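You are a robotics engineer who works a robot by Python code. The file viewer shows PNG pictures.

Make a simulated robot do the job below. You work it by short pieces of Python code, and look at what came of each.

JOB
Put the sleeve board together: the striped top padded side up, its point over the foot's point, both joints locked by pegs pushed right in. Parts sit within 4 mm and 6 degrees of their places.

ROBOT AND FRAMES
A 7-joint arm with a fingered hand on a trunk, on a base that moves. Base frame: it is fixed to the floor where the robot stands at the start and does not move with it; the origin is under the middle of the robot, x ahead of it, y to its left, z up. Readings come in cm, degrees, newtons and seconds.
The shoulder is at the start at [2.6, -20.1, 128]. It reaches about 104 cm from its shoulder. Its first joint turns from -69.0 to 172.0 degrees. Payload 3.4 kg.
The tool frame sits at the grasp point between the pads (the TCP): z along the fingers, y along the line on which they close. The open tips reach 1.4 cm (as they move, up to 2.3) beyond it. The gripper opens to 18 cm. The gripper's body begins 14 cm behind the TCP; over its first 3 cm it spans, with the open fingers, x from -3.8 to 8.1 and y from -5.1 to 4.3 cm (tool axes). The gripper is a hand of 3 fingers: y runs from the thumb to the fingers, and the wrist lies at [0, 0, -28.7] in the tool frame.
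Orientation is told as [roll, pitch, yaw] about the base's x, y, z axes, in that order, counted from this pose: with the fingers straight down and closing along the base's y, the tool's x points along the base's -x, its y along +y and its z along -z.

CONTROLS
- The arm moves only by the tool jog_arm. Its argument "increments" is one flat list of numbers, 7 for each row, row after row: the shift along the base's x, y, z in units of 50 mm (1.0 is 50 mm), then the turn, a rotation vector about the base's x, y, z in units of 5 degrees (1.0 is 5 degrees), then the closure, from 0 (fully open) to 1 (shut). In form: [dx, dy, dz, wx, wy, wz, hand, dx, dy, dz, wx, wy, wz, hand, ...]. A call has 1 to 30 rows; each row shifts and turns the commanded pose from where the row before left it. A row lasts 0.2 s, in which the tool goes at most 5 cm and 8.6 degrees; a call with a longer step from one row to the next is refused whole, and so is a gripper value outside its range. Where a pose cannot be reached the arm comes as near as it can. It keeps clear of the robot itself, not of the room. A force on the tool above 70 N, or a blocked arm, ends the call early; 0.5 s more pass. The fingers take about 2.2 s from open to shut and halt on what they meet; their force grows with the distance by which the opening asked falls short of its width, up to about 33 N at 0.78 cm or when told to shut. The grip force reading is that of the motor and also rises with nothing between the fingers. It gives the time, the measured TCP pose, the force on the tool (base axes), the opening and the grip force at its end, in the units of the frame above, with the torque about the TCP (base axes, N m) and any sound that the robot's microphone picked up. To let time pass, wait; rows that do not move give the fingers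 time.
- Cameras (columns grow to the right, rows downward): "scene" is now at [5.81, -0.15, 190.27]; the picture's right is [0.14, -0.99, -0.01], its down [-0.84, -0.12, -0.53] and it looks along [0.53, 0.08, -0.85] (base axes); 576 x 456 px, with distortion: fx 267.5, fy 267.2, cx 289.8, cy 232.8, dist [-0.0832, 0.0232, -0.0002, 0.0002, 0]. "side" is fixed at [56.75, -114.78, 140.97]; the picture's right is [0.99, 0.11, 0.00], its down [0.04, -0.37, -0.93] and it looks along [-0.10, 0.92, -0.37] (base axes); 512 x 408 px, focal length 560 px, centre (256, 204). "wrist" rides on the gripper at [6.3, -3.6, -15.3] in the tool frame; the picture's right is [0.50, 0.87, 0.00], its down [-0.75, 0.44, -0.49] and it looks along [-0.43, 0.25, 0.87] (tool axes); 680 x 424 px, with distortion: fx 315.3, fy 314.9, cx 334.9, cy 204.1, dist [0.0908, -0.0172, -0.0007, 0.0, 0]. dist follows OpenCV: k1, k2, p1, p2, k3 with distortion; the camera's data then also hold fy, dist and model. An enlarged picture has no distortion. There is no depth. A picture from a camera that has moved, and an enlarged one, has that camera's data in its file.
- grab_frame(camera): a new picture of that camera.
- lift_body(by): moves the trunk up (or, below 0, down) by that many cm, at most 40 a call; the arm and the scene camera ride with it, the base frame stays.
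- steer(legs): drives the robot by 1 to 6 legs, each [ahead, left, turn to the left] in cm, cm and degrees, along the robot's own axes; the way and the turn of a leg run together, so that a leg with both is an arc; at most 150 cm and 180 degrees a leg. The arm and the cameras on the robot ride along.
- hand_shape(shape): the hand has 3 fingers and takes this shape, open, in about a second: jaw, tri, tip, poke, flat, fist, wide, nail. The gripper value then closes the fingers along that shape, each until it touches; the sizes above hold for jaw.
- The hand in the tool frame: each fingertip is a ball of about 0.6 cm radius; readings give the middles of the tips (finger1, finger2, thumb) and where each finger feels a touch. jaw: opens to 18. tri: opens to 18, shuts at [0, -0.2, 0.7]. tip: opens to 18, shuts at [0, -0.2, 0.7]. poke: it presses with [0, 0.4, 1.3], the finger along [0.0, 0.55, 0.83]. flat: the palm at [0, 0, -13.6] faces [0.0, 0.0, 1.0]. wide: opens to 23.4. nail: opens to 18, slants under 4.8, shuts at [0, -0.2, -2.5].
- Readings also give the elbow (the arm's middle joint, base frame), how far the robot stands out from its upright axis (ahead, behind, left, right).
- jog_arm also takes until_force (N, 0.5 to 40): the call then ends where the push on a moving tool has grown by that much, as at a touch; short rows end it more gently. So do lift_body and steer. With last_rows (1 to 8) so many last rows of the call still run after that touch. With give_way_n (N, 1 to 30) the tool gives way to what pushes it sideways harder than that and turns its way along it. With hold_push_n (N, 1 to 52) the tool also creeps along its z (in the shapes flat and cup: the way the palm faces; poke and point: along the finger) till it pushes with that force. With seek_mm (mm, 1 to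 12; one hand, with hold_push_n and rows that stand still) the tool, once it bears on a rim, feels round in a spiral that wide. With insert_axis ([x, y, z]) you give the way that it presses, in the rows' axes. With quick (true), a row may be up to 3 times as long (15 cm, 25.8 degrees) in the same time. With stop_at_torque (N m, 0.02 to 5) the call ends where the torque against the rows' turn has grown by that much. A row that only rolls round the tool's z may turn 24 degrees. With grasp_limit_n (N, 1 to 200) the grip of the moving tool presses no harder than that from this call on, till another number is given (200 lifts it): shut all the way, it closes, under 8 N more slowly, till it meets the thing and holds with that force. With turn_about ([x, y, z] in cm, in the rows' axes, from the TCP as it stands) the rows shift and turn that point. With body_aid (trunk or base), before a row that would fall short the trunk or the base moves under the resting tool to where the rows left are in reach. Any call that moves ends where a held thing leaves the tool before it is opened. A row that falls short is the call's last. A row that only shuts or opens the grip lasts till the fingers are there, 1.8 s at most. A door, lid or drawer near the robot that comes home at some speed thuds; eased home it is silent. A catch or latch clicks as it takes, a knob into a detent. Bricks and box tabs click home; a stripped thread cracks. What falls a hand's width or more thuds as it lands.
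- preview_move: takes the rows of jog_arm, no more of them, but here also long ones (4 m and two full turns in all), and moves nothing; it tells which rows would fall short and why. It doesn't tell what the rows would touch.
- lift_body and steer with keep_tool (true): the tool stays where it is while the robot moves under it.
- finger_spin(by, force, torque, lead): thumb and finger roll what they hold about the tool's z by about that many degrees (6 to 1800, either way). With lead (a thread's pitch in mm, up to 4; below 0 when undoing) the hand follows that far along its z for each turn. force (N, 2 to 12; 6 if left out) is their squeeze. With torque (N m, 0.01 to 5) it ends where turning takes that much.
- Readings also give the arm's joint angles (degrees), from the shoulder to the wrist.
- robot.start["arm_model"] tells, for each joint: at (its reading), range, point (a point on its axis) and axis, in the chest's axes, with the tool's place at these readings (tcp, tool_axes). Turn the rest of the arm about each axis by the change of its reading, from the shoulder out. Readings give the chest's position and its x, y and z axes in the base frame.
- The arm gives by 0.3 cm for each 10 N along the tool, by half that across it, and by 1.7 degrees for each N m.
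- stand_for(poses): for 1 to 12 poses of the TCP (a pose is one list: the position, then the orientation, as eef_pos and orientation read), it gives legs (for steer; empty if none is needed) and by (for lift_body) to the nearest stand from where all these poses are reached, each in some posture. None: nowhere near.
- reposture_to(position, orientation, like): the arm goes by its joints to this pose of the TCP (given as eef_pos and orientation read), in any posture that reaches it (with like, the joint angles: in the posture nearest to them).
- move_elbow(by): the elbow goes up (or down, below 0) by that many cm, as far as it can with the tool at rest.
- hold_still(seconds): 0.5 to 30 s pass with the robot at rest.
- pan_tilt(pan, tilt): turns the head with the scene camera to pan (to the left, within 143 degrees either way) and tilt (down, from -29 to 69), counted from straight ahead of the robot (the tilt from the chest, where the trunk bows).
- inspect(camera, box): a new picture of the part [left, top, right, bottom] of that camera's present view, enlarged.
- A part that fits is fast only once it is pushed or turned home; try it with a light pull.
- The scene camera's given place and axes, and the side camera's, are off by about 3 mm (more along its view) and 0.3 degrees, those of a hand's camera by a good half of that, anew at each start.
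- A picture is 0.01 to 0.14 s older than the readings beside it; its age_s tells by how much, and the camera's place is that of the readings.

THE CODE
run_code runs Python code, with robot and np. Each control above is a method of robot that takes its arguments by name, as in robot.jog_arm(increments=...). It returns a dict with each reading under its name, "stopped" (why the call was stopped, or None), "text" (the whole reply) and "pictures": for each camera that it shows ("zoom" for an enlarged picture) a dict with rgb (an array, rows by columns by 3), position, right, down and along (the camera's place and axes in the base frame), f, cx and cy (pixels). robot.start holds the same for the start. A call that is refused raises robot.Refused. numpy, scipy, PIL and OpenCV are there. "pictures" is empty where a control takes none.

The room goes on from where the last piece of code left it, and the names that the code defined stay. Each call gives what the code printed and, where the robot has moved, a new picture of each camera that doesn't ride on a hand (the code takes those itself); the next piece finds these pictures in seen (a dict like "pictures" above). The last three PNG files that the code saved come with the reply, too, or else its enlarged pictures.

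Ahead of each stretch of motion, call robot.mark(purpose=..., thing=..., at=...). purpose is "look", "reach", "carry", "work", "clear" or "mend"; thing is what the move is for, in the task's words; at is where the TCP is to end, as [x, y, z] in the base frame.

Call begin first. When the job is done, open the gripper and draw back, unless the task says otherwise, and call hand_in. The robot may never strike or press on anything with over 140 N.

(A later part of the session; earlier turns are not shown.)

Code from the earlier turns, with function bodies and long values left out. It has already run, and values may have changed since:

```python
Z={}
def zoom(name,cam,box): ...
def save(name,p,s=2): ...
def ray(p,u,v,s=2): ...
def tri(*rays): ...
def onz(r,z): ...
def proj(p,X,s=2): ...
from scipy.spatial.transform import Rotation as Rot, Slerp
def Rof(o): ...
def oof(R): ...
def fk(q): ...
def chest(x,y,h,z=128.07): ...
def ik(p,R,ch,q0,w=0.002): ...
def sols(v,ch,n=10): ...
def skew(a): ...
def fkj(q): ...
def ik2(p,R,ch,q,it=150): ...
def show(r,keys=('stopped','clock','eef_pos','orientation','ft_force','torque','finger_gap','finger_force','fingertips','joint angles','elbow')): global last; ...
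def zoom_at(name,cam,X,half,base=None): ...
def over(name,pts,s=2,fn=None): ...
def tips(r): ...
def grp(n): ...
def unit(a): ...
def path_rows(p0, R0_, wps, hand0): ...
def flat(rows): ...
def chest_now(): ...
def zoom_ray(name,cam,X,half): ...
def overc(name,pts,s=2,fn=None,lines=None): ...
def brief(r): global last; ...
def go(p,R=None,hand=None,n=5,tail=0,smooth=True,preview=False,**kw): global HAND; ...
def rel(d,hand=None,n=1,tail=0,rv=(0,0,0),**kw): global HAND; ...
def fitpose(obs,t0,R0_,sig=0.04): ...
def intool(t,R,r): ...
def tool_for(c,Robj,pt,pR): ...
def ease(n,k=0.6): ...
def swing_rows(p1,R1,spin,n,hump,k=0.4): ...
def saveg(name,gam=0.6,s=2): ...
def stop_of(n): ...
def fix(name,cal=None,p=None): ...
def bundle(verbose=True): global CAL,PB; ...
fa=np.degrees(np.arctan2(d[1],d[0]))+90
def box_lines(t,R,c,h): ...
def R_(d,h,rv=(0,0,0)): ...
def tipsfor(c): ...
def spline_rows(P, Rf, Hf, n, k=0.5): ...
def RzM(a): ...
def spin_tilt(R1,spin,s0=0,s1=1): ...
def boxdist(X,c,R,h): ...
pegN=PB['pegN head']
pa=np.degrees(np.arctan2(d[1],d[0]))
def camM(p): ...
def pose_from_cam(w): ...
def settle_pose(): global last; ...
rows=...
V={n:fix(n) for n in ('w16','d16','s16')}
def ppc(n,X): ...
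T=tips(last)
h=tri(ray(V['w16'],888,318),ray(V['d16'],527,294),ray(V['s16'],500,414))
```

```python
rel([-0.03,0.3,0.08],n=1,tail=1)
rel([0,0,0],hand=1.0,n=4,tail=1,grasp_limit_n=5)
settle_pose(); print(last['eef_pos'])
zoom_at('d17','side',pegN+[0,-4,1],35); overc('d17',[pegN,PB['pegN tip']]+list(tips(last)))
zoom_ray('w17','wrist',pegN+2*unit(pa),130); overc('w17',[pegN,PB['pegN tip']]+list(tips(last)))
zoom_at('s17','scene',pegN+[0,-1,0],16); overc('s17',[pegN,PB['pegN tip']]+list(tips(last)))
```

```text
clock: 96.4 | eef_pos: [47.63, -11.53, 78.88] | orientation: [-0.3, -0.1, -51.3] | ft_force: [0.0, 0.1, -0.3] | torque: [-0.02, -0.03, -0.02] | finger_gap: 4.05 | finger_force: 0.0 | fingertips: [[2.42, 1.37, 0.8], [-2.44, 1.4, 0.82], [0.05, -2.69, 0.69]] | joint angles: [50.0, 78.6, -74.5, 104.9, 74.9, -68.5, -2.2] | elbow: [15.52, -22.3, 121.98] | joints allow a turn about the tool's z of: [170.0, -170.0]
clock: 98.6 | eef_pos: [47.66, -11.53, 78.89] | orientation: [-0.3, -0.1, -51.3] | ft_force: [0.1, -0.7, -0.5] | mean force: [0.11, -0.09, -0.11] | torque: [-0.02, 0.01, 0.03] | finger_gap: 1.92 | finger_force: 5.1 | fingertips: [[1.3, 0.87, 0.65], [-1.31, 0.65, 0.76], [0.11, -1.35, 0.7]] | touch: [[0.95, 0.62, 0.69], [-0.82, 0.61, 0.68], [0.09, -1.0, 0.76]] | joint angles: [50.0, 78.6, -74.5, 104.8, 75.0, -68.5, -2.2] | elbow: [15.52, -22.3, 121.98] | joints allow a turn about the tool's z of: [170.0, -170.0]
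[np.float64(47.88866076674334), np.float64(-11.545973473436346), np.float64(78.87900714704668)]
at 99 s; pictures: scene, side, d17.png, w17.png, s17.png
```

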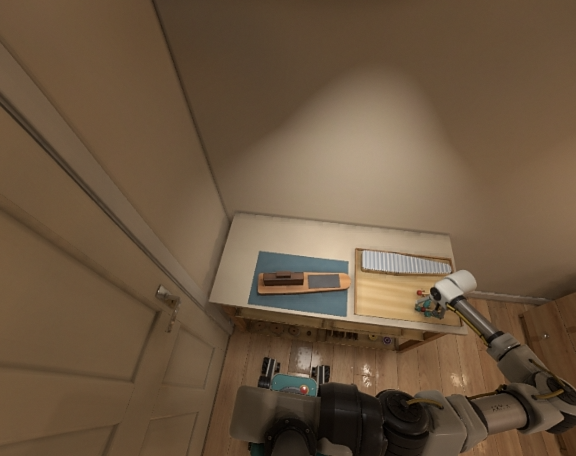

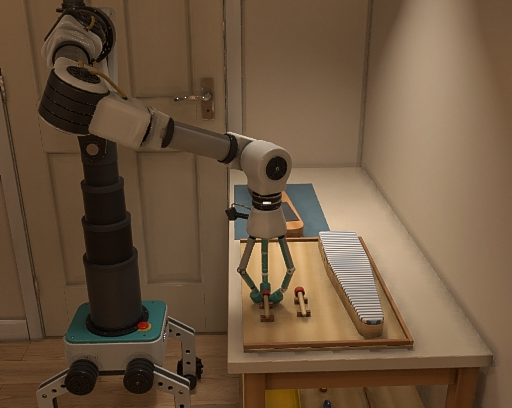

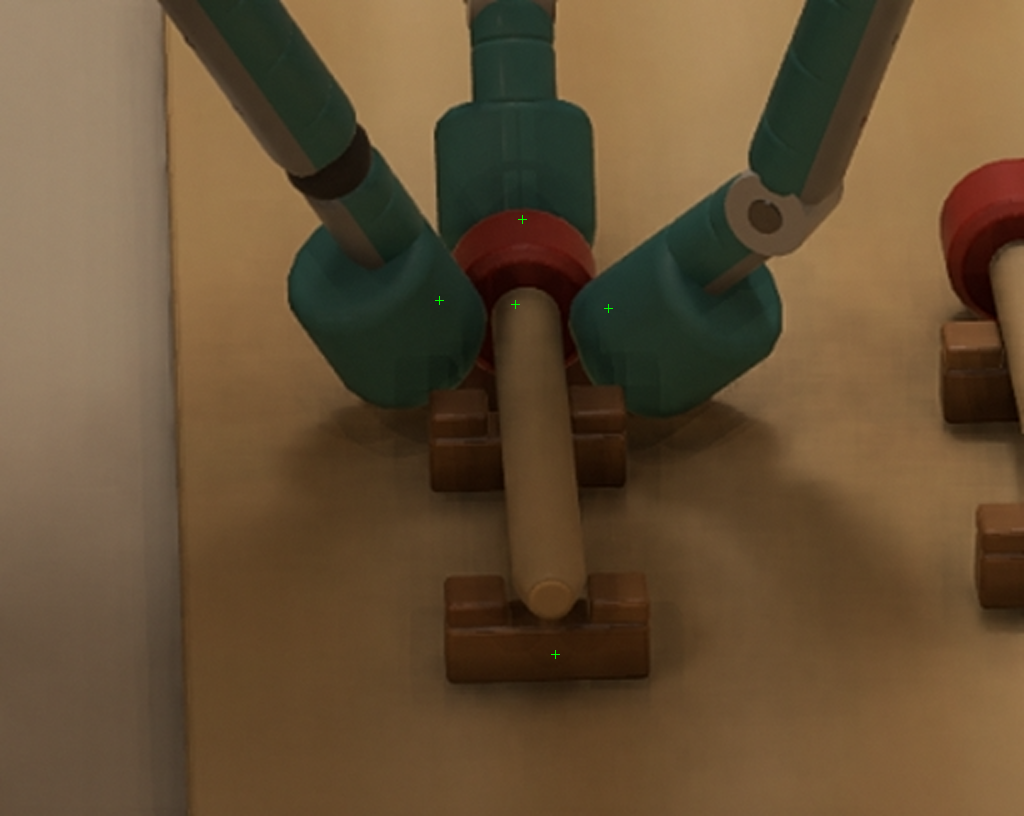

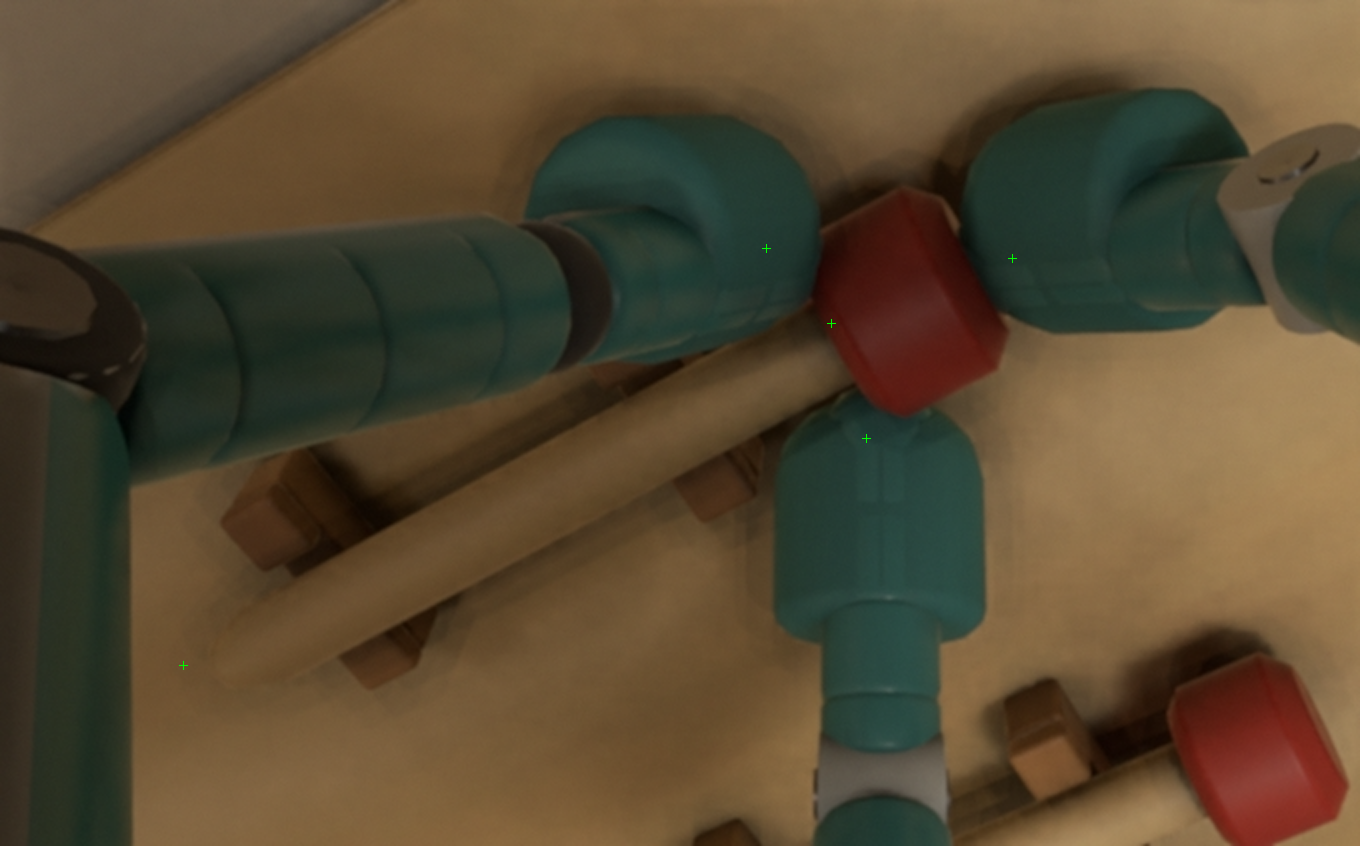

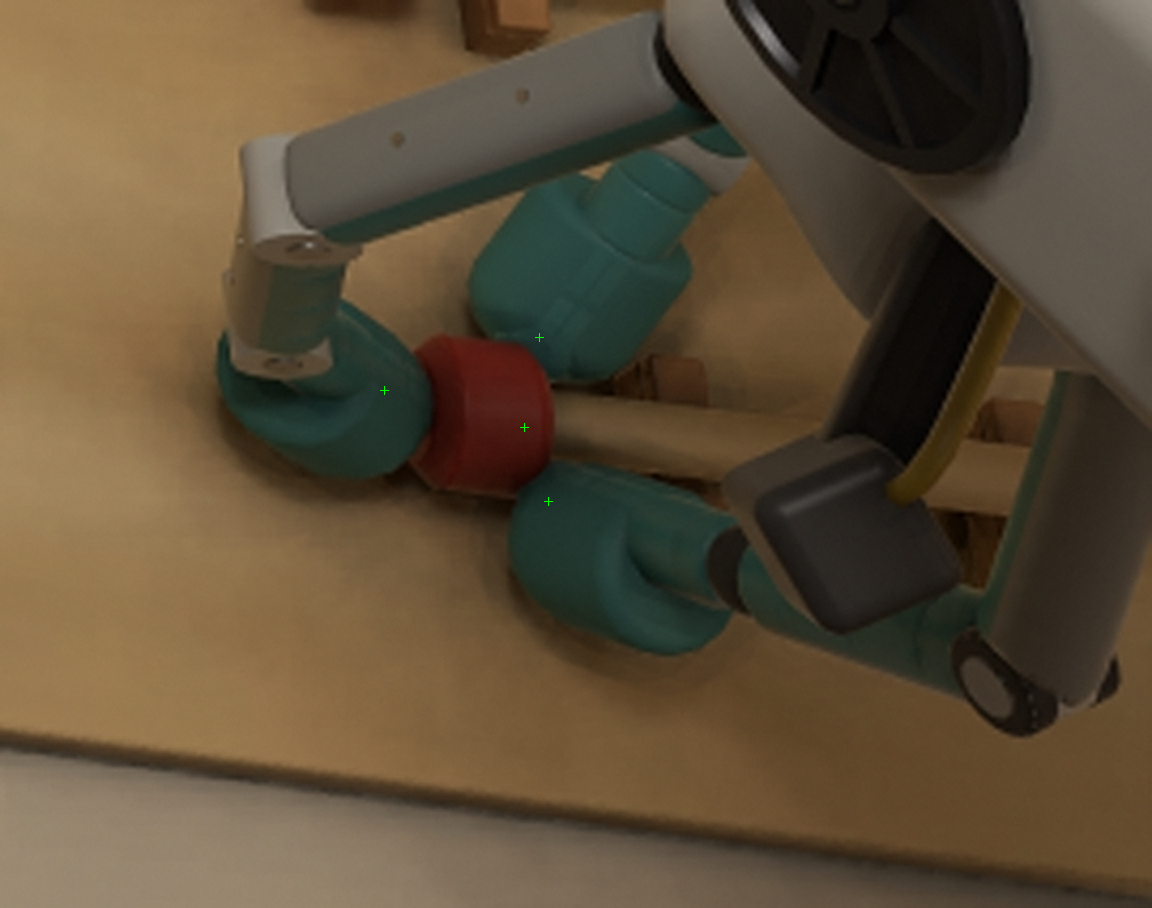

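```python
robot.mark(purpose='carry',thing='first peg',at=list(PB['foot hole']-9*unit(fa)+[0,0,1]))
rel([0,0,3.2],n=4,tail=2)
settle_pose(); print(last['eef_pos']); S18=dict(last)
pp=np.array(last['eef_pos'])
zoom_at('d18','side',pp+[0,-4,-1],35); save('d18',Z['d18'])
zoom_ray('w18','wrist',pp+3*unit(pa)+[0,0,-1],140); saveg('w18',0.7)
zoom_at('s18','scene',pp+[0,-4,-1],22); save('s18',Z['s18'])
```

```text
clock: 99.9 | eef_pos: [47.73, -11.41, 82.07] | orientation: [-0.3, -0.1, -51.3] | ft_force: [-0.8, 0.8, 0.4] | mean force: [0.12, -0.25, 0.06] | torque: [-0.04, -0.02, -0.02] | finger_gap: 1.81 | finger_force: 5.0 | fingertips: [[1.3, 0.87, 0.65], [-1.22, 0.72, 0.73], [0.11, -1.35, 0.7]] | touch: [[0.98, 0.59, 0.6], [-0.86, 0.68, 0.75], [0.16, -0.99, 0.76]] | joint angles: [51.7, 80.6, -72.6, 107.5, 76.8, -71.8, -2.2] | elbow: [14.45, -22.6, 123.11] | joints allow a turn about the tool's z of: [170.0, -170.0]
[np.float64(47.813618776745976), np.float64(-11.509752050461227), np.float64(82.24630525954561)]
at 100 s; pictures: scene, side, d18.png, w18.png, s18.png
```

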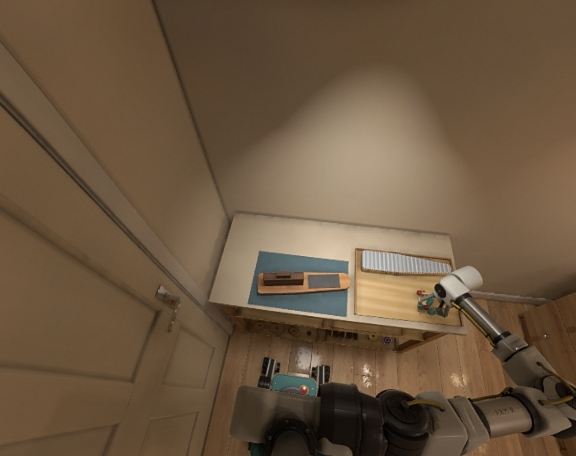

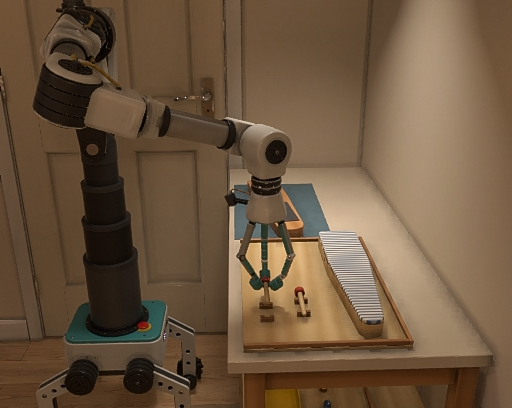

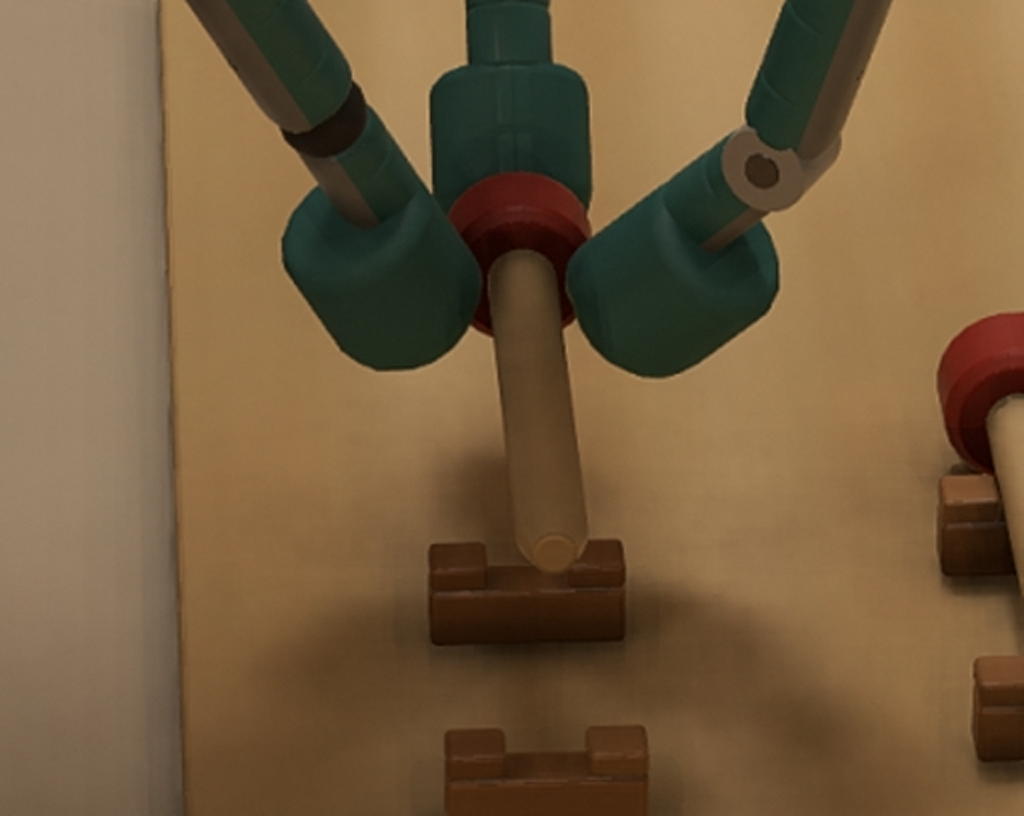

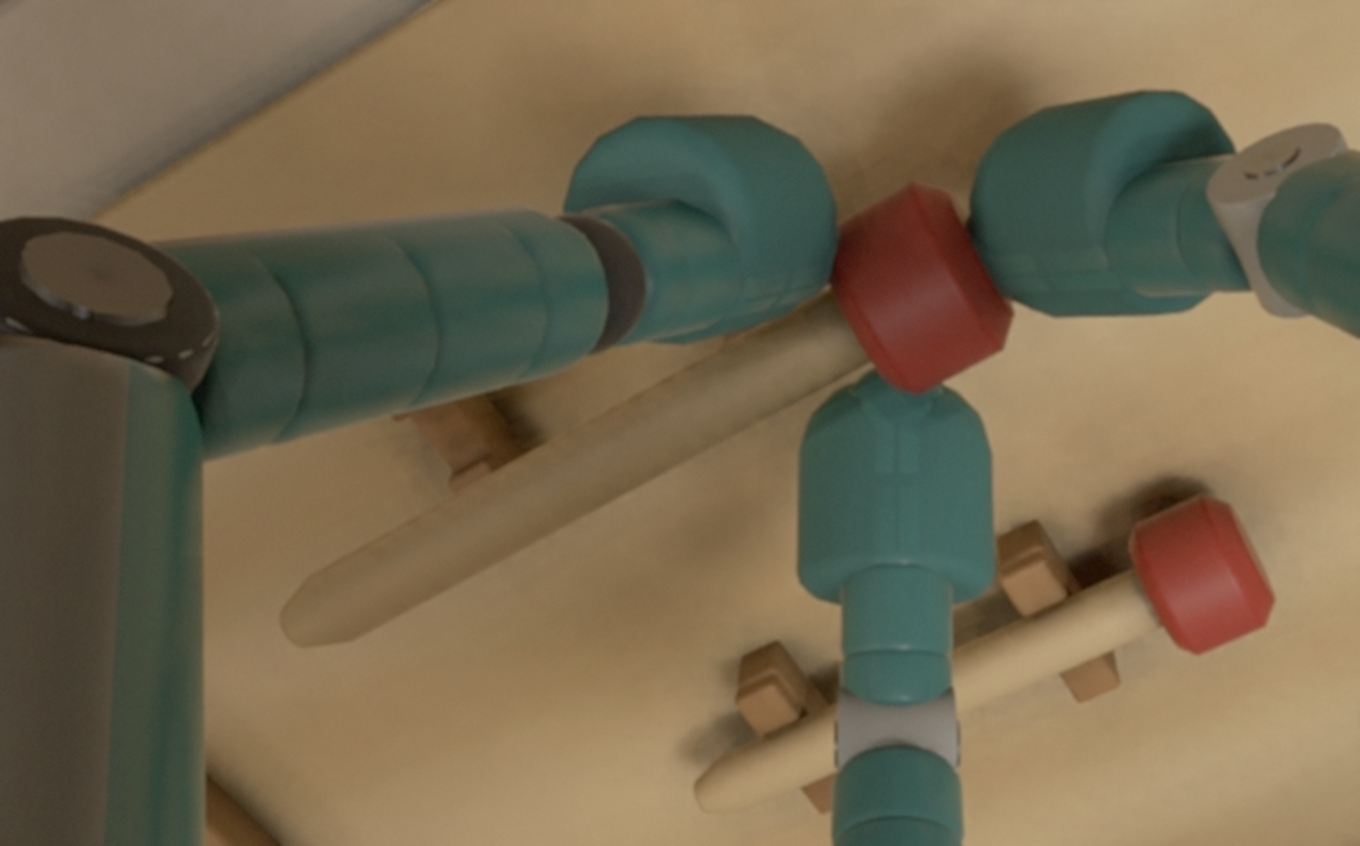

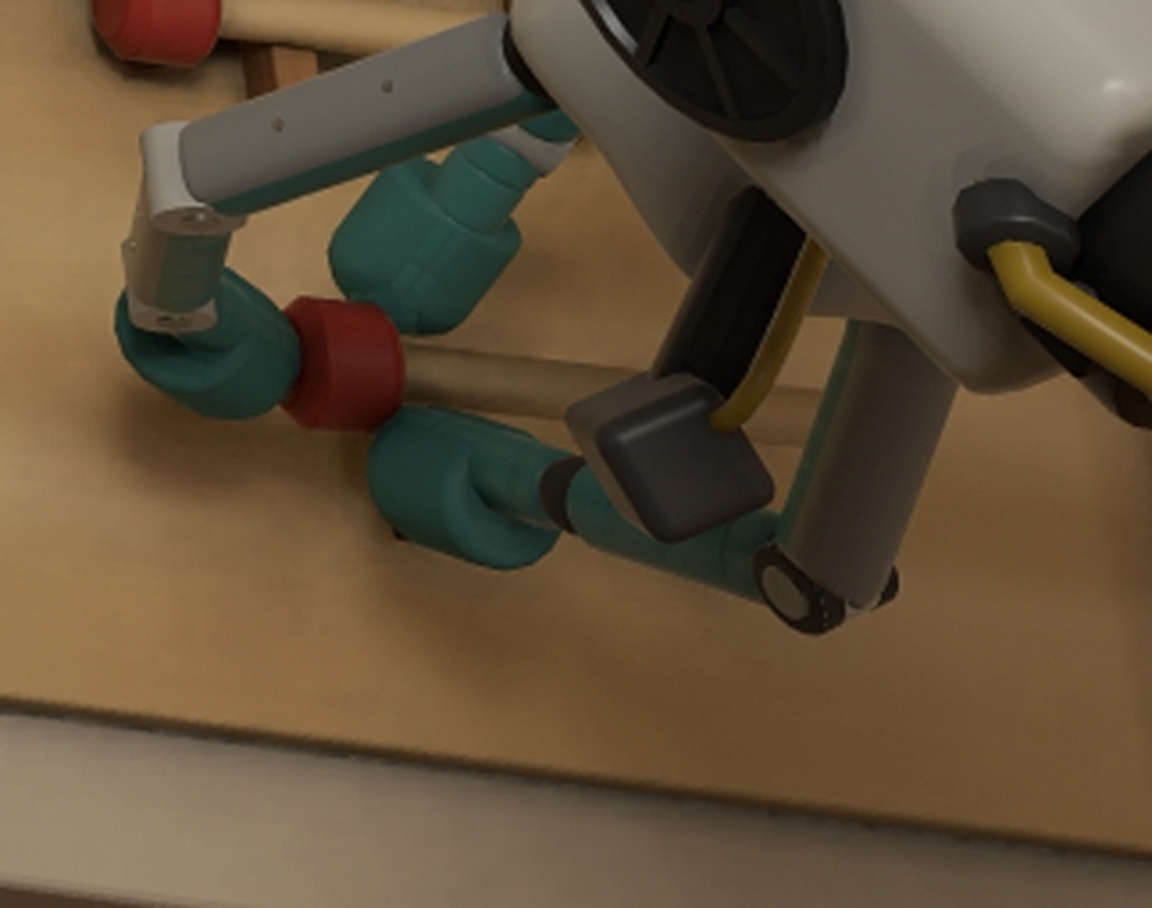

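```python
V={n:fix(n) for n in ('w18','d18','s18')}
hd,e1=tri(ray(V['w18'],922,289),ray(V['d18'],522,256),ray(V['s18'],340,363)); tp_,e2=tri(ray(V['w18'],291,622),ray(V['d18'],555,553))
d=tp_-hd; print(hd,e1,tp_,e2,np.linalg.norm(d),'az',np.degrees(np.arctan2(d[1],d[0])),'pitch',np.degrees(np.arcsin(d[2]/np.linalg.norm(d))))
Rt=Rof(last['orientation']); ph=Rt.T@(hd-last['eef_pos']); ptip=Rt.T@(tp_-last['eef_pos']); print(ph,ptip)
def peg_pose(tip_at,az,ph,ptip,Rnow,pitch=0):
    # tool pose that puts the peg's point at tip_at, pointing along az
    Rb=RzM(az-np.degrees(np.arctan2(*(Rnow@(ptip-ph))[1::-1])))@Rnow
    a=Rb@(ptip-ph); a/=np.linalg.norm(a); b=unit(az)*np.cos(np.radians(pitch))+[0,0,np.sin(np.radians(pitch))]
    ax=np.cross(a,b); R=Rot.from_rotvec(ax/max(np.linalg.norm(ax),1e-9)*np.arctan2(np.linalg.norm(ax),a@b)).as_matrix()@Rb
    return np.array(tip_at)-R@ptip,R
bundle(False); hole=PB['foot hole'].copy(); print(hole,PB['in hole'])
p1,R1=peg_pose(hole-1.0*unit(fa)+[0,0,0.5],fa,ph,ptip,Rt); print(p1,oof(R1))
p0=np.array(last['eef_pos']); sl=Slerp([0,1],Rot.from_matrix([Rt,R1]))
rows,path=spline_rows([p0+[-2,8,2],[40,20,84],p1+9*unit(fa-90)+[0,0,5],p1],lambda s:sl(np.clip(s/0.85,0,1)).as_matrix(),lambda s:1.0,26,k=0.7)
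for p,R,h in path[1::2]: print(np.round(p,1),'tip',np.round(p+R@ptip,1),'side gap %.1f'%((hole-(p+R@ptip))@unit(fa)),'over table %.1f'%((p+R@ph)@unit(8.6)-37.8))
print(robot.preview_move(increments=flat(rows))['text'])
```

```text
[ 47.9  -11.31  81.04] [0.18, 0.07, 0.14] [ 49.14 -20.2   81.57] [0.04, 0.04] 8.98465029448447 az -82.09123339047557 pitch 3.435132137550707
[0.1  0.2  1.21] [-7.6 -4.4  0.7]
[38.72 47.9  77.3 ] [44.32 49.69 77.3 ]
[29.48 44.84 78.99] [ 1.57  2.82 48.47]
max step 3.73 6.08
[ 47.5 -10.3  82.5] tip [ 49.4 -18.9  81.8] side gap 10.0 over table 7.7
[46.9 -7.9 82.9] tip [ 49.8 -16.2  82.2] side gap 8.8 over table 7.5
[45.9 -4.2 83.2] tip [ 50.  -11.9  82.5] side gap 7.3 over table 7.0
[44.5  1.  83.5] tip [49.9 -5.9 82.7] side gap 5.6 over table 6.4
[42.7  7.3 83.7] tip [49.3  1.6 82.8] side gap 3.9 over table 5.4
[40.5 14.2 83.7] tip [48.2 10.  82.8] side gap 2.5 over table 4.3
[38.1 21.3 83.5] tip [46.5 18.8 82.5] side gap 1.4 over table 2.9
[35.8 27.8 83.1] tip [44.5 27.1 82. ] side gap 0.8 over table 1.6
[33.7 33.5 82.4] tip [42.4 34.5 81.3] side gap 0.6 over table 0.3
[32.  38.  81.6] tip [40.3 40.5 80.4] side gap 0.7 over table -0.8
[30.7 41.3 80.6] tip [39.  44.1 79.4] side gap 0.9 over table -1.5
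[29.9 43.6 79.7] tip [38.2 46.3 78.5] side gap 1.0 over table -2.0
[29.5 44.8 79. ] tip [37.8 47.6 77.8] side gap 1.0 over table -2.2
every row is in reach
fingertips at the last pose, as now bent (base frame): [[27.8, 44.5, 78.3], [29.6, 46.3, 78.2], [30.3, 44.0, 78.2]]
at 100 s; pictures: scene, side
```

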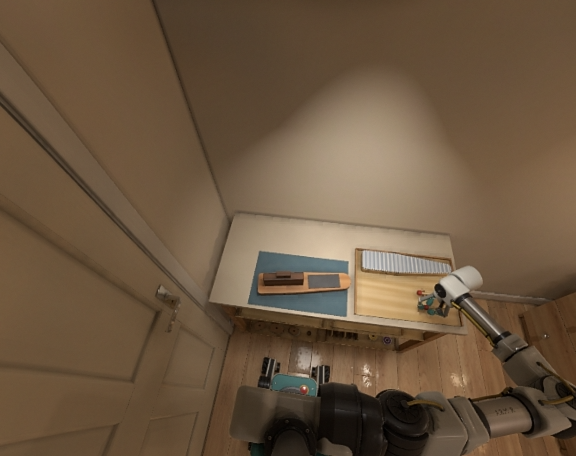

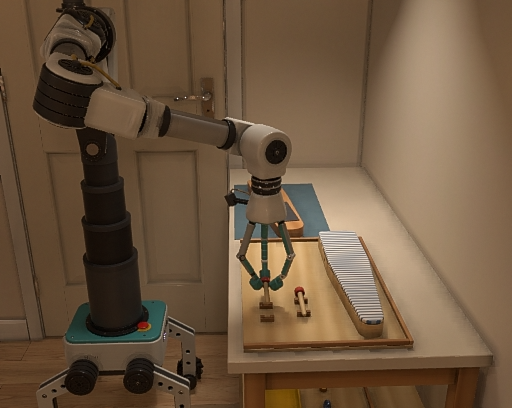

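```python
robot.mark(purpose='carry',thing='first peg',at=list(p1))
brief(robot.jog_arm(increments=flat(rows)))
def look_peg(k,hole,back=4):
    w=settle_pose(); c=hole-back*unit(fa)
    zoom_at('d%d'%k,'side',c,30); saveg('d%d'%k,0.7)
    zoom_at('w%d'%k,'wrist',c-0.5*unit(fa),150,w); saveg('w%d'%k,0.7)
    zoom_at('s%d'%k,'scene',c,22); saveg('s%d'%k,0.7)
    print(np.round(last['eef_pos'],2),np.round(last['orientation'],1))
look_peg(19,hole)
```

```text
clock: 105.6 | eef_pos: [29.3, 44.93, 78.96] | orientation: [1.4, 2.8, 48.4] | ft_force: [0.1, 0.2, -0.9] | torque: [0.01, 0.0, 0.03] | finger_gap: 1.81 | finger_force: 5.5 | fingertips: [[1.41, 0.78, 0.6], [-1.21, 0.79, 0.68], [0.11, -1.35, 0.7]] | touch: [[0.98, 0.54, 0.7], [-0.79, 0.59, 0.75], [0.07, -1.05, 0.68]] | joint angles: [57.1, 18.0, -93.0, 119.6, 58.3, -94.4, -28.7] | elbow: [33.42, 8.93, 106.88] | joints allow a turn about the tool's z of: [220.0, -150.0]
[29.33 44.86 79.02] [ 1.6  2.8 48.4]
at 106 s; pictures: scene, side, d19.png, w19.png, s19.png
```

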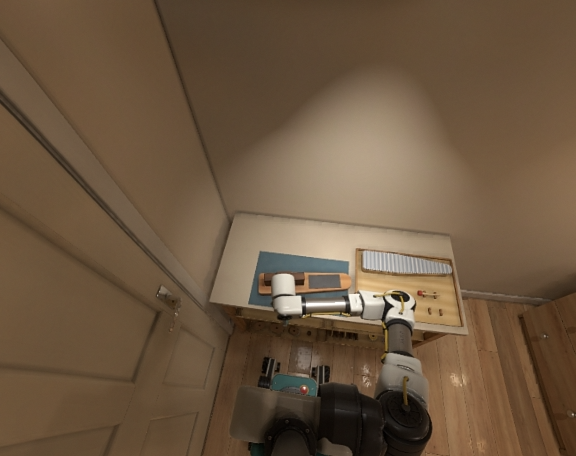

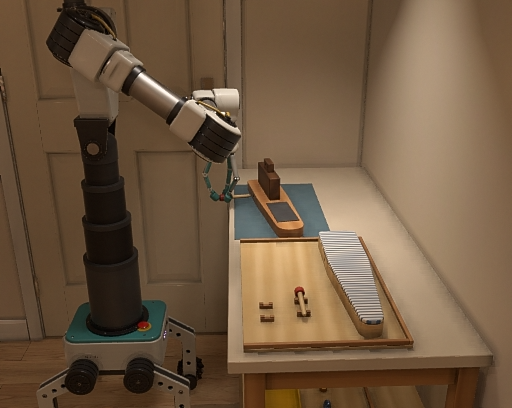

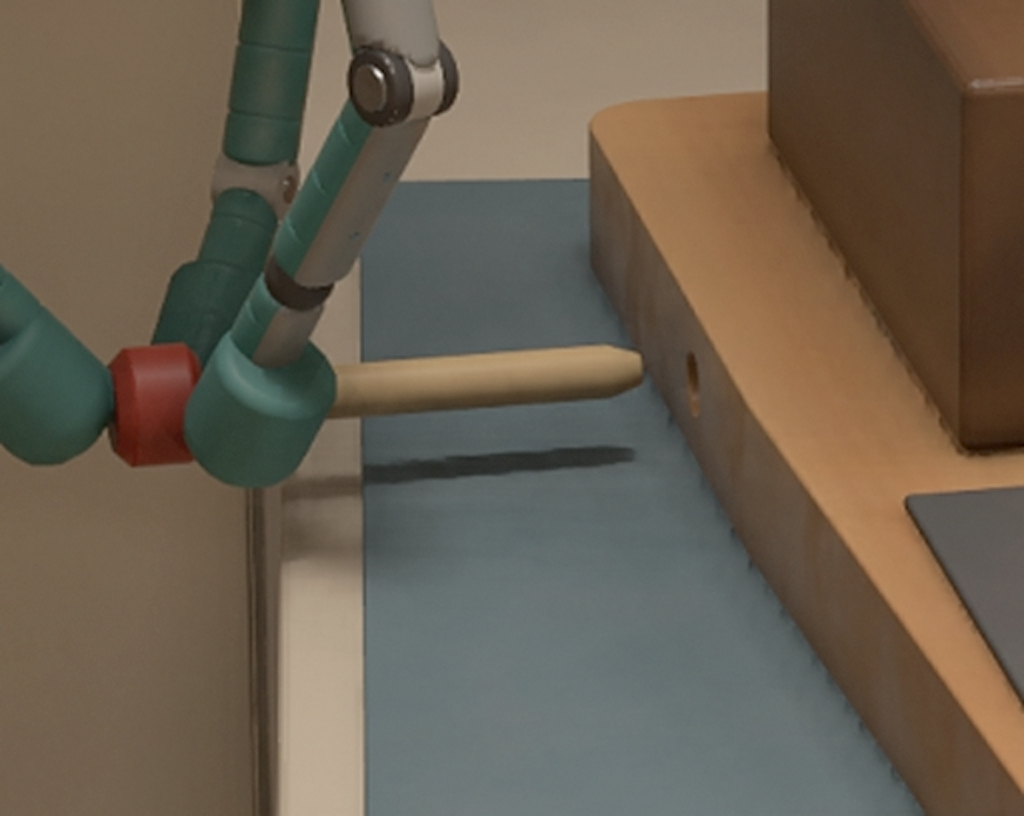

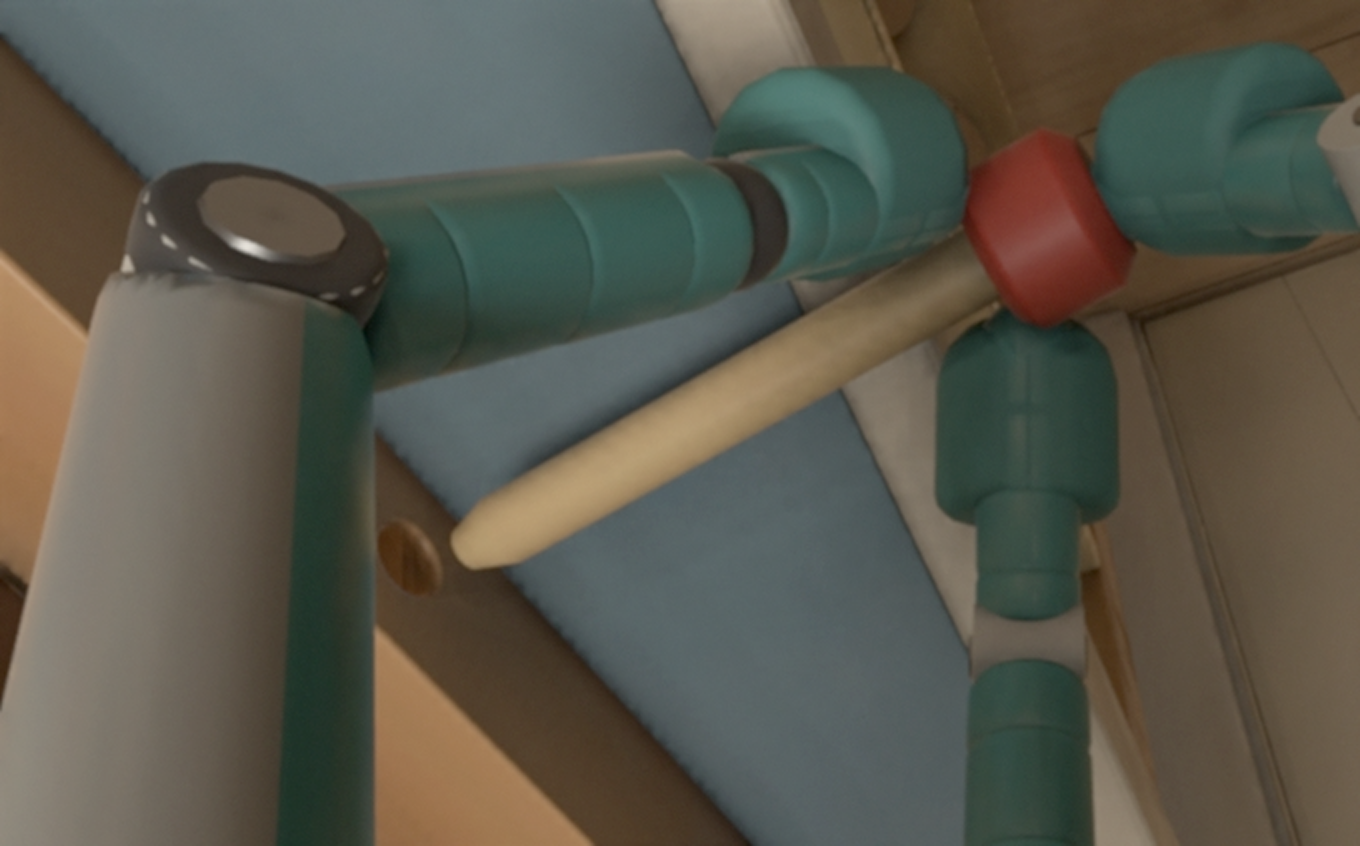

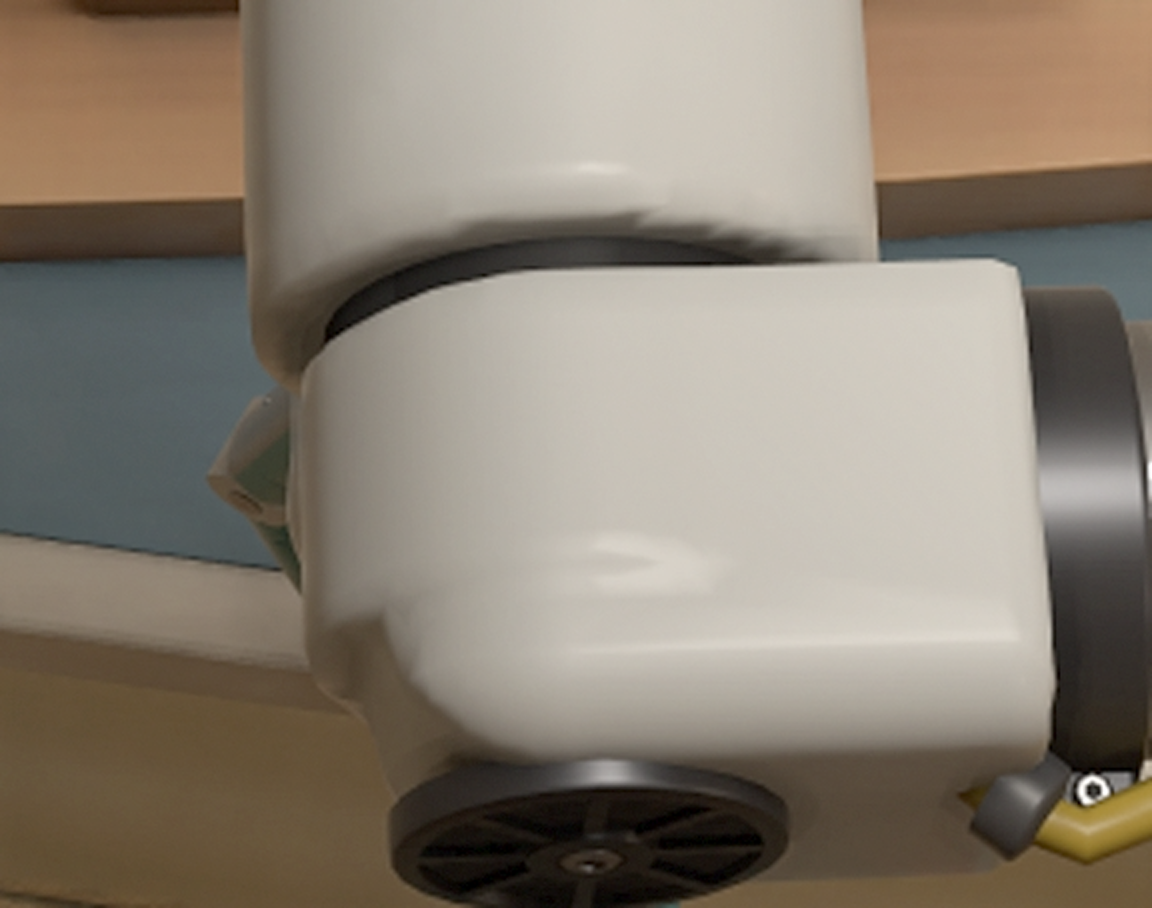

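```python
def peg_meas(k,hw,hs,tw,ts,ow=None,os_=None):
    global ph,ptip
    W,D=fix('w%d'%k),fix('d%d'%k)
    hd,e1=tri(ray(W,*hw),ray(D,*hs)); t,e2=tri(ray(W,*tw),ray(D,*ts)); d=t-hd
    print('head',hd,e1,'tip',t,e2,'len %.2f az %.1f pitch %.1f'%(np.linalg.norm(d),np.degrees(np.arctan2(d[1],d[0])),np.degrees(np.arcsin(d[2]/np.linalg.norm(d)))))
    Rt=Rof(last['orientation']); ph=Rt.T@(hd-last['eef_pos']); ptip=Rt.T@(t-last['eef_pos']); print('in tool',ph,ptip)
    if ow is not None:
        o,e3=tri(ray(W,*ow),ray(D,*os_)); r=o-t; print('hole',o,e3,'hole-tip: along %.2f left %.2f up %.2f'%(r@unit(fa),r@unit(fa+90),r[2])); return o
o=peg_meas(19,(1050,228),(157,404),(462,550),(642,367),(410,557),(693,384))
p2,R2=peg_pose(o-0.3*unit(fa),fa,ph,ptip,Rof(last['orientation'])); print(p2,oof(R2))
```

```text
head [29.04 45.04 77.61] [0.16, 0.16] tip [37.75 47.91 77.56] [0.03, 0.03] len 9.17 az 18.2 pitch -0.3
in tool [-0.01  0.3   1.42] [-7.94 -4.3   0.95]
hole [38.68 48.06 77.2 ] [0.03, 0.03] hole-tip: along 0.93 left -0.14 up -0.36
[29.93 45.01 78.61] [ 1.48  2.53 47.75]
at 106 s; pictures: none, as the robot has not moved
```

```python
robot.mark(purpose='work',thing='first peg into the foot joint',at=list(p2+6.3*unit(fa)))
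go(p2,R2,n=2,tail=1)
rel(2.3*unit(fa),n=6,until_force=2.5)
look_peg(20,hole,3)
```

```text
clock: 106.5 | eef_pos: [29.88, 45.12, 78.53] | orientation: [1.5, 2.3, 47.9] | ft_force: [-0.4, 0.5, -0.7] | torque: [0.0, -0.01, -0.04] | finger_gap: 1.81 | finger_force: 4.9 | fingertips: [[1.41, 0.78, 0.6], [-1.21, 0.79, 0.68], [0.11, -1.35, 0.7]] | touch: [[0.94, 0.68, 0.69], [-0.79, 0.55, 0.7], [0.1, -0.99, 0.67]] | joint angles: [57.0, 18.0, -93.0, 118.7, 57.7, -93.9, -28.9] | elbow: [33.51, 9.16, 106.85] | joints allow a turn about the tool's z of: [220.0, -150.0]
clock: 108.2 | eef_pos: [32.19, 45.9, 78.54] | orientation: [1.5, 2.3, 47.9] | ft_force: [-0.1, 0.4, 0.0] | torque: [-0.01, 0.0, -0.02] | finger_gap: 1.81 | finger_force: 4.7 | fingertips: [[1.41, 0.78, 0.6], [-1.21, 0.79, 0.68], [0.11, -1.35, 0.7]] | touch: [[0.96, 0.55, 0.65], [-0.82, 0.56, 0.62], [0.13, -1.03, 0.71]] | joint angles: [58.0, 17.2, -92.0, 115.1, 59.0, -93.0, -31.7] | elbow: [33.72, 9.74, 107.82] | joints allow a turn about the tool's z of: [220.0, -150.0]
[32.1  45.75 78.63] [ 1.5  2.3 47.9]
at 108 s; pictures: scene, side, d20.png, w20.png, s20.png
```

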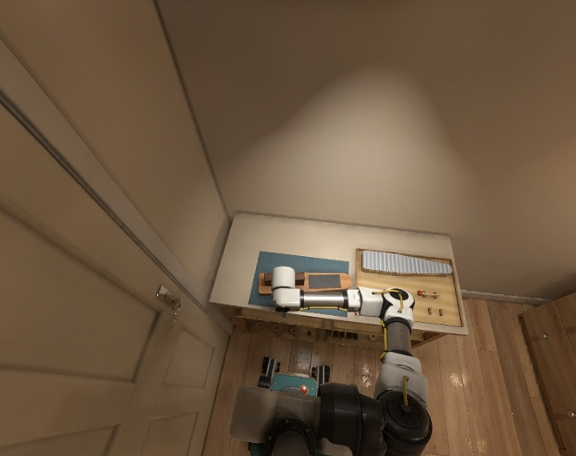

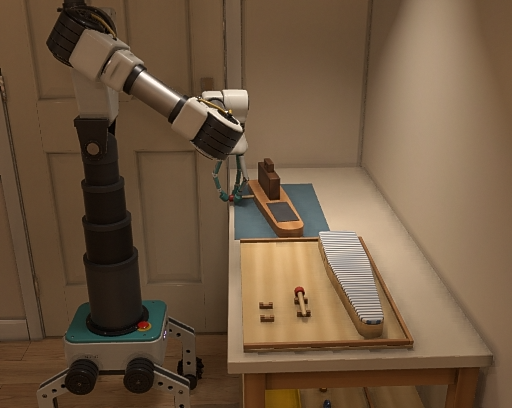

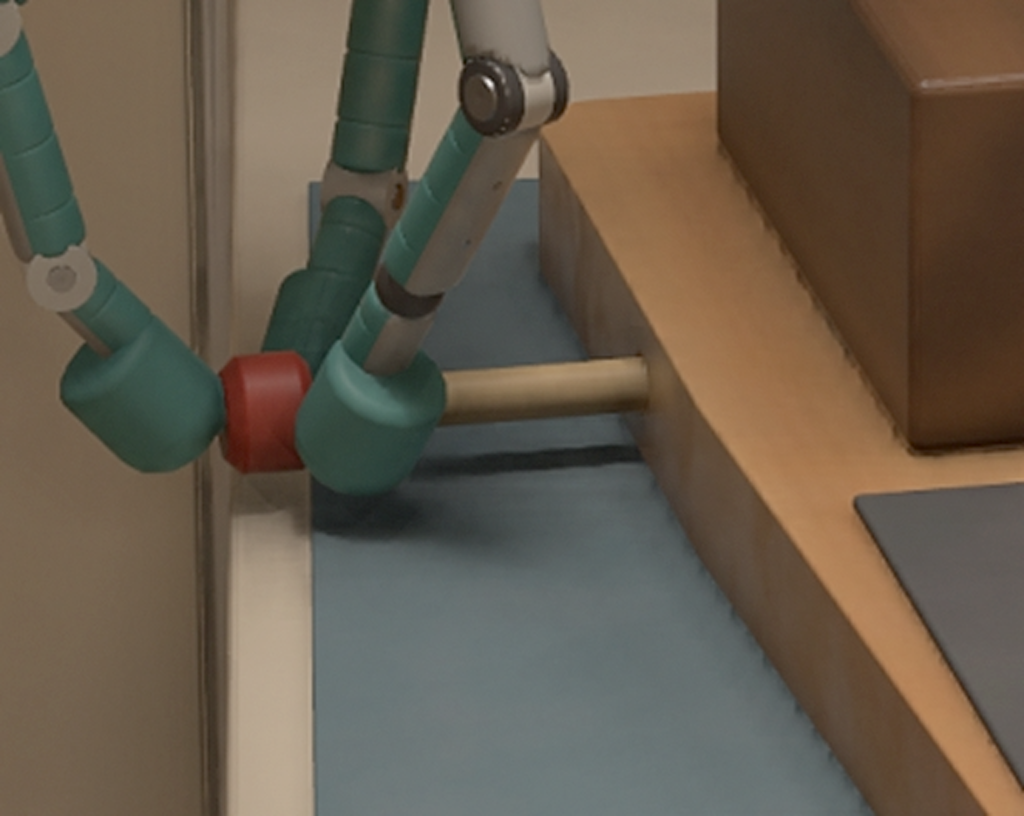

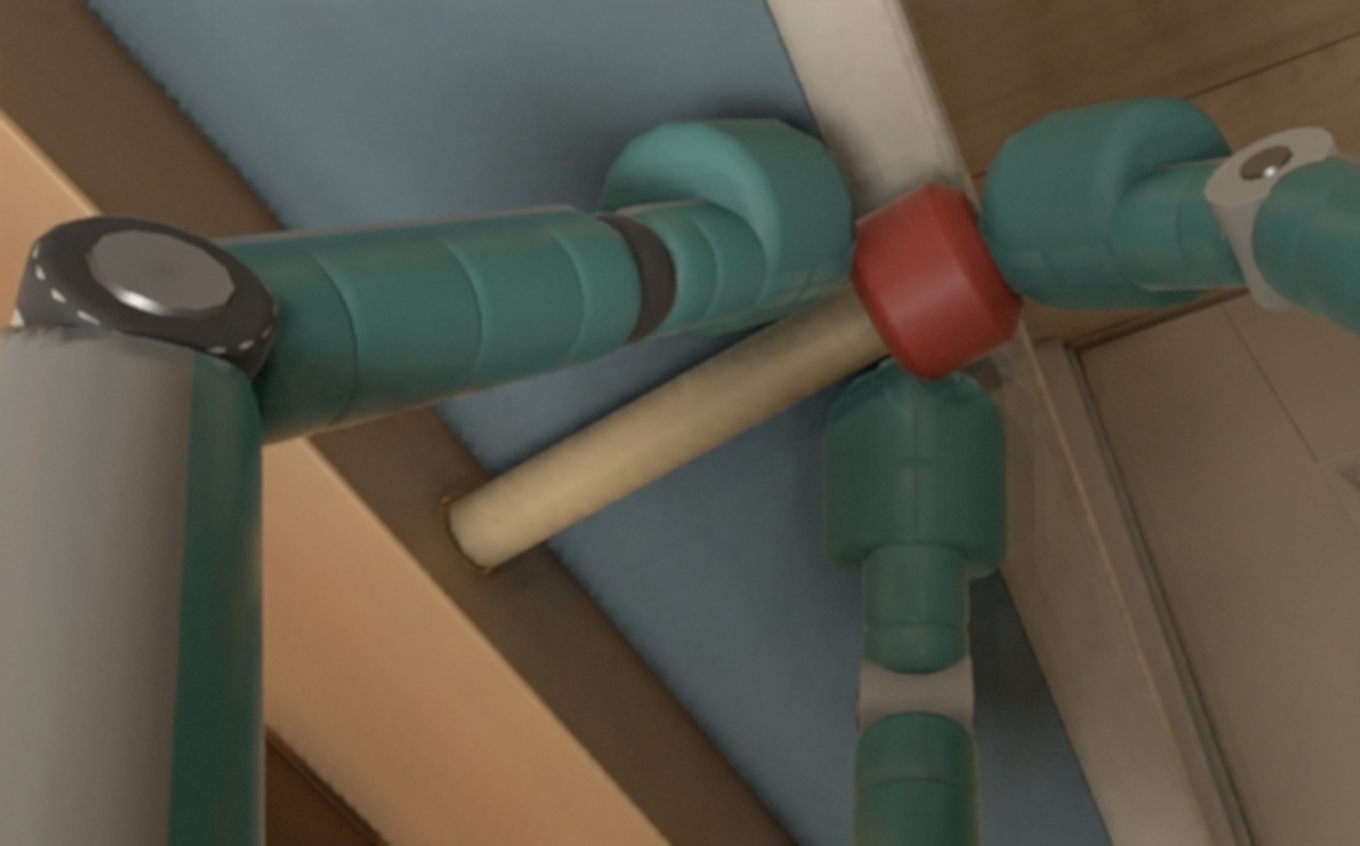

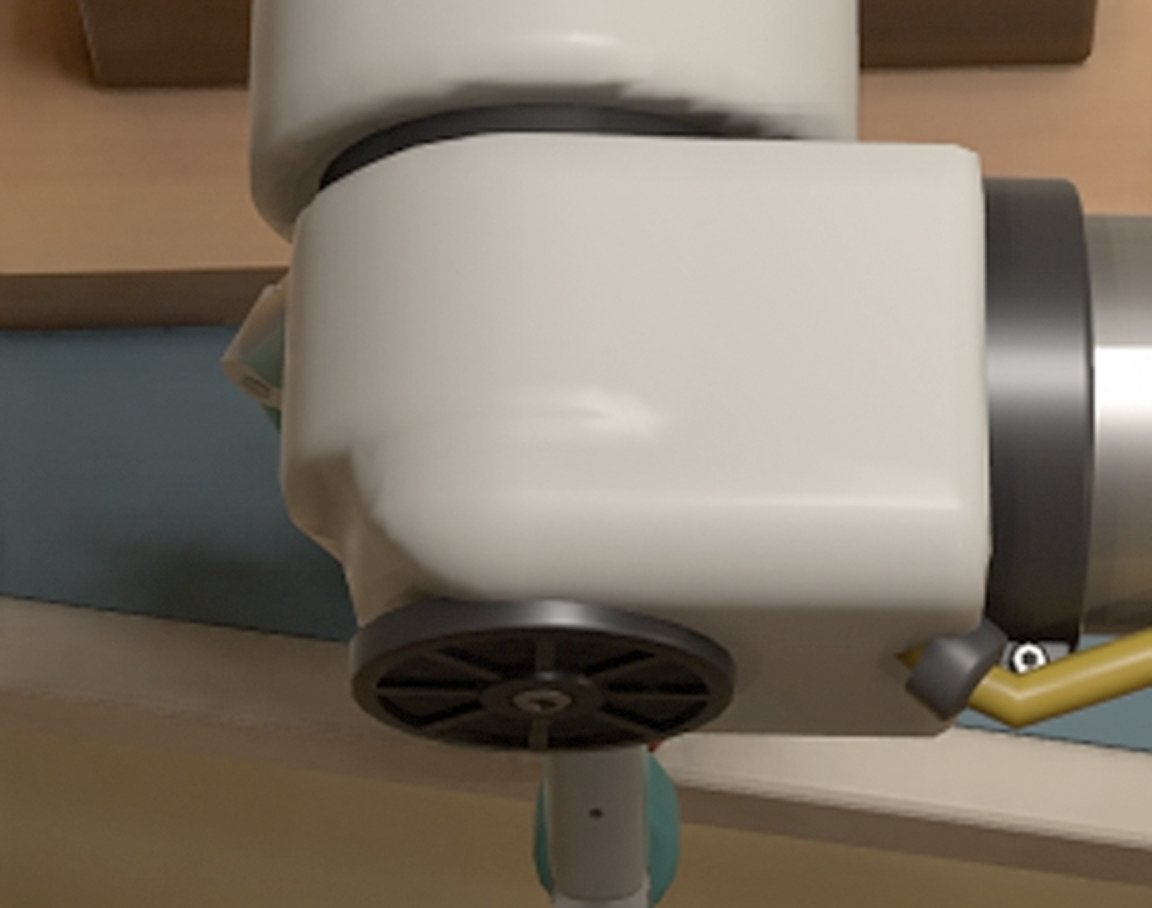

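```python
rel(3.8*unit(fa),n=10,tail=2,until_force=3)
def look_peg(k,hole,back=4,scene=False):
    w=settle_pose(); c=hole-back*unit(fa)
    zoom_at('d%d'%k,'side',c,30); saveg('d%d'%k,0.7)
    zoom_at('w%d'%k,'wrist',c-0.5*unit(fa),150,w); saveg('w%d'%k,0.7)
    if scene: zoom_at('s%d'%k,'scene',c,22); saveg('s%d'%k,0.7)
    print(np.round(last['eef_pos'],2),np.round(last['orientation'],1))
look_peg(21,hole,2)
```

```text
clock: 110.7 | eef_pos: [35.82, 47.12, 78.51] | orientation: [1.5, 2.3, 47.9] | ft_force: [-0.7, -0.5, 0.4] | mean force: [0.43, 0.0, -0.17] | torque: [0.03, -0.02, -0.02] | finger_gap: 1.81 | finger_force: 5.0 | fingertips: [[1.41, 0.78, 0.6], [-1.21, 0.79, 0.68], [0.11, -1.35, 0.7]] | touch: [[0.97, 0.53, 0.72], [-0.74, 0.55, 0.73], [0.14, -0.98, 0.76]] | joint angles: [59.7, 15.5, -90.5, 108.8, 61.0, -91.7, -36.3] | elbow: [34.64, 10.76, 108.39] | joints allow a turn about the tool's z of: [230.0, -140.0]
[35.91 46.83 78.62] [ 1.5  2.3 47.9]
at 111 s; pictures: scene, side, d21.png, w21.png
```

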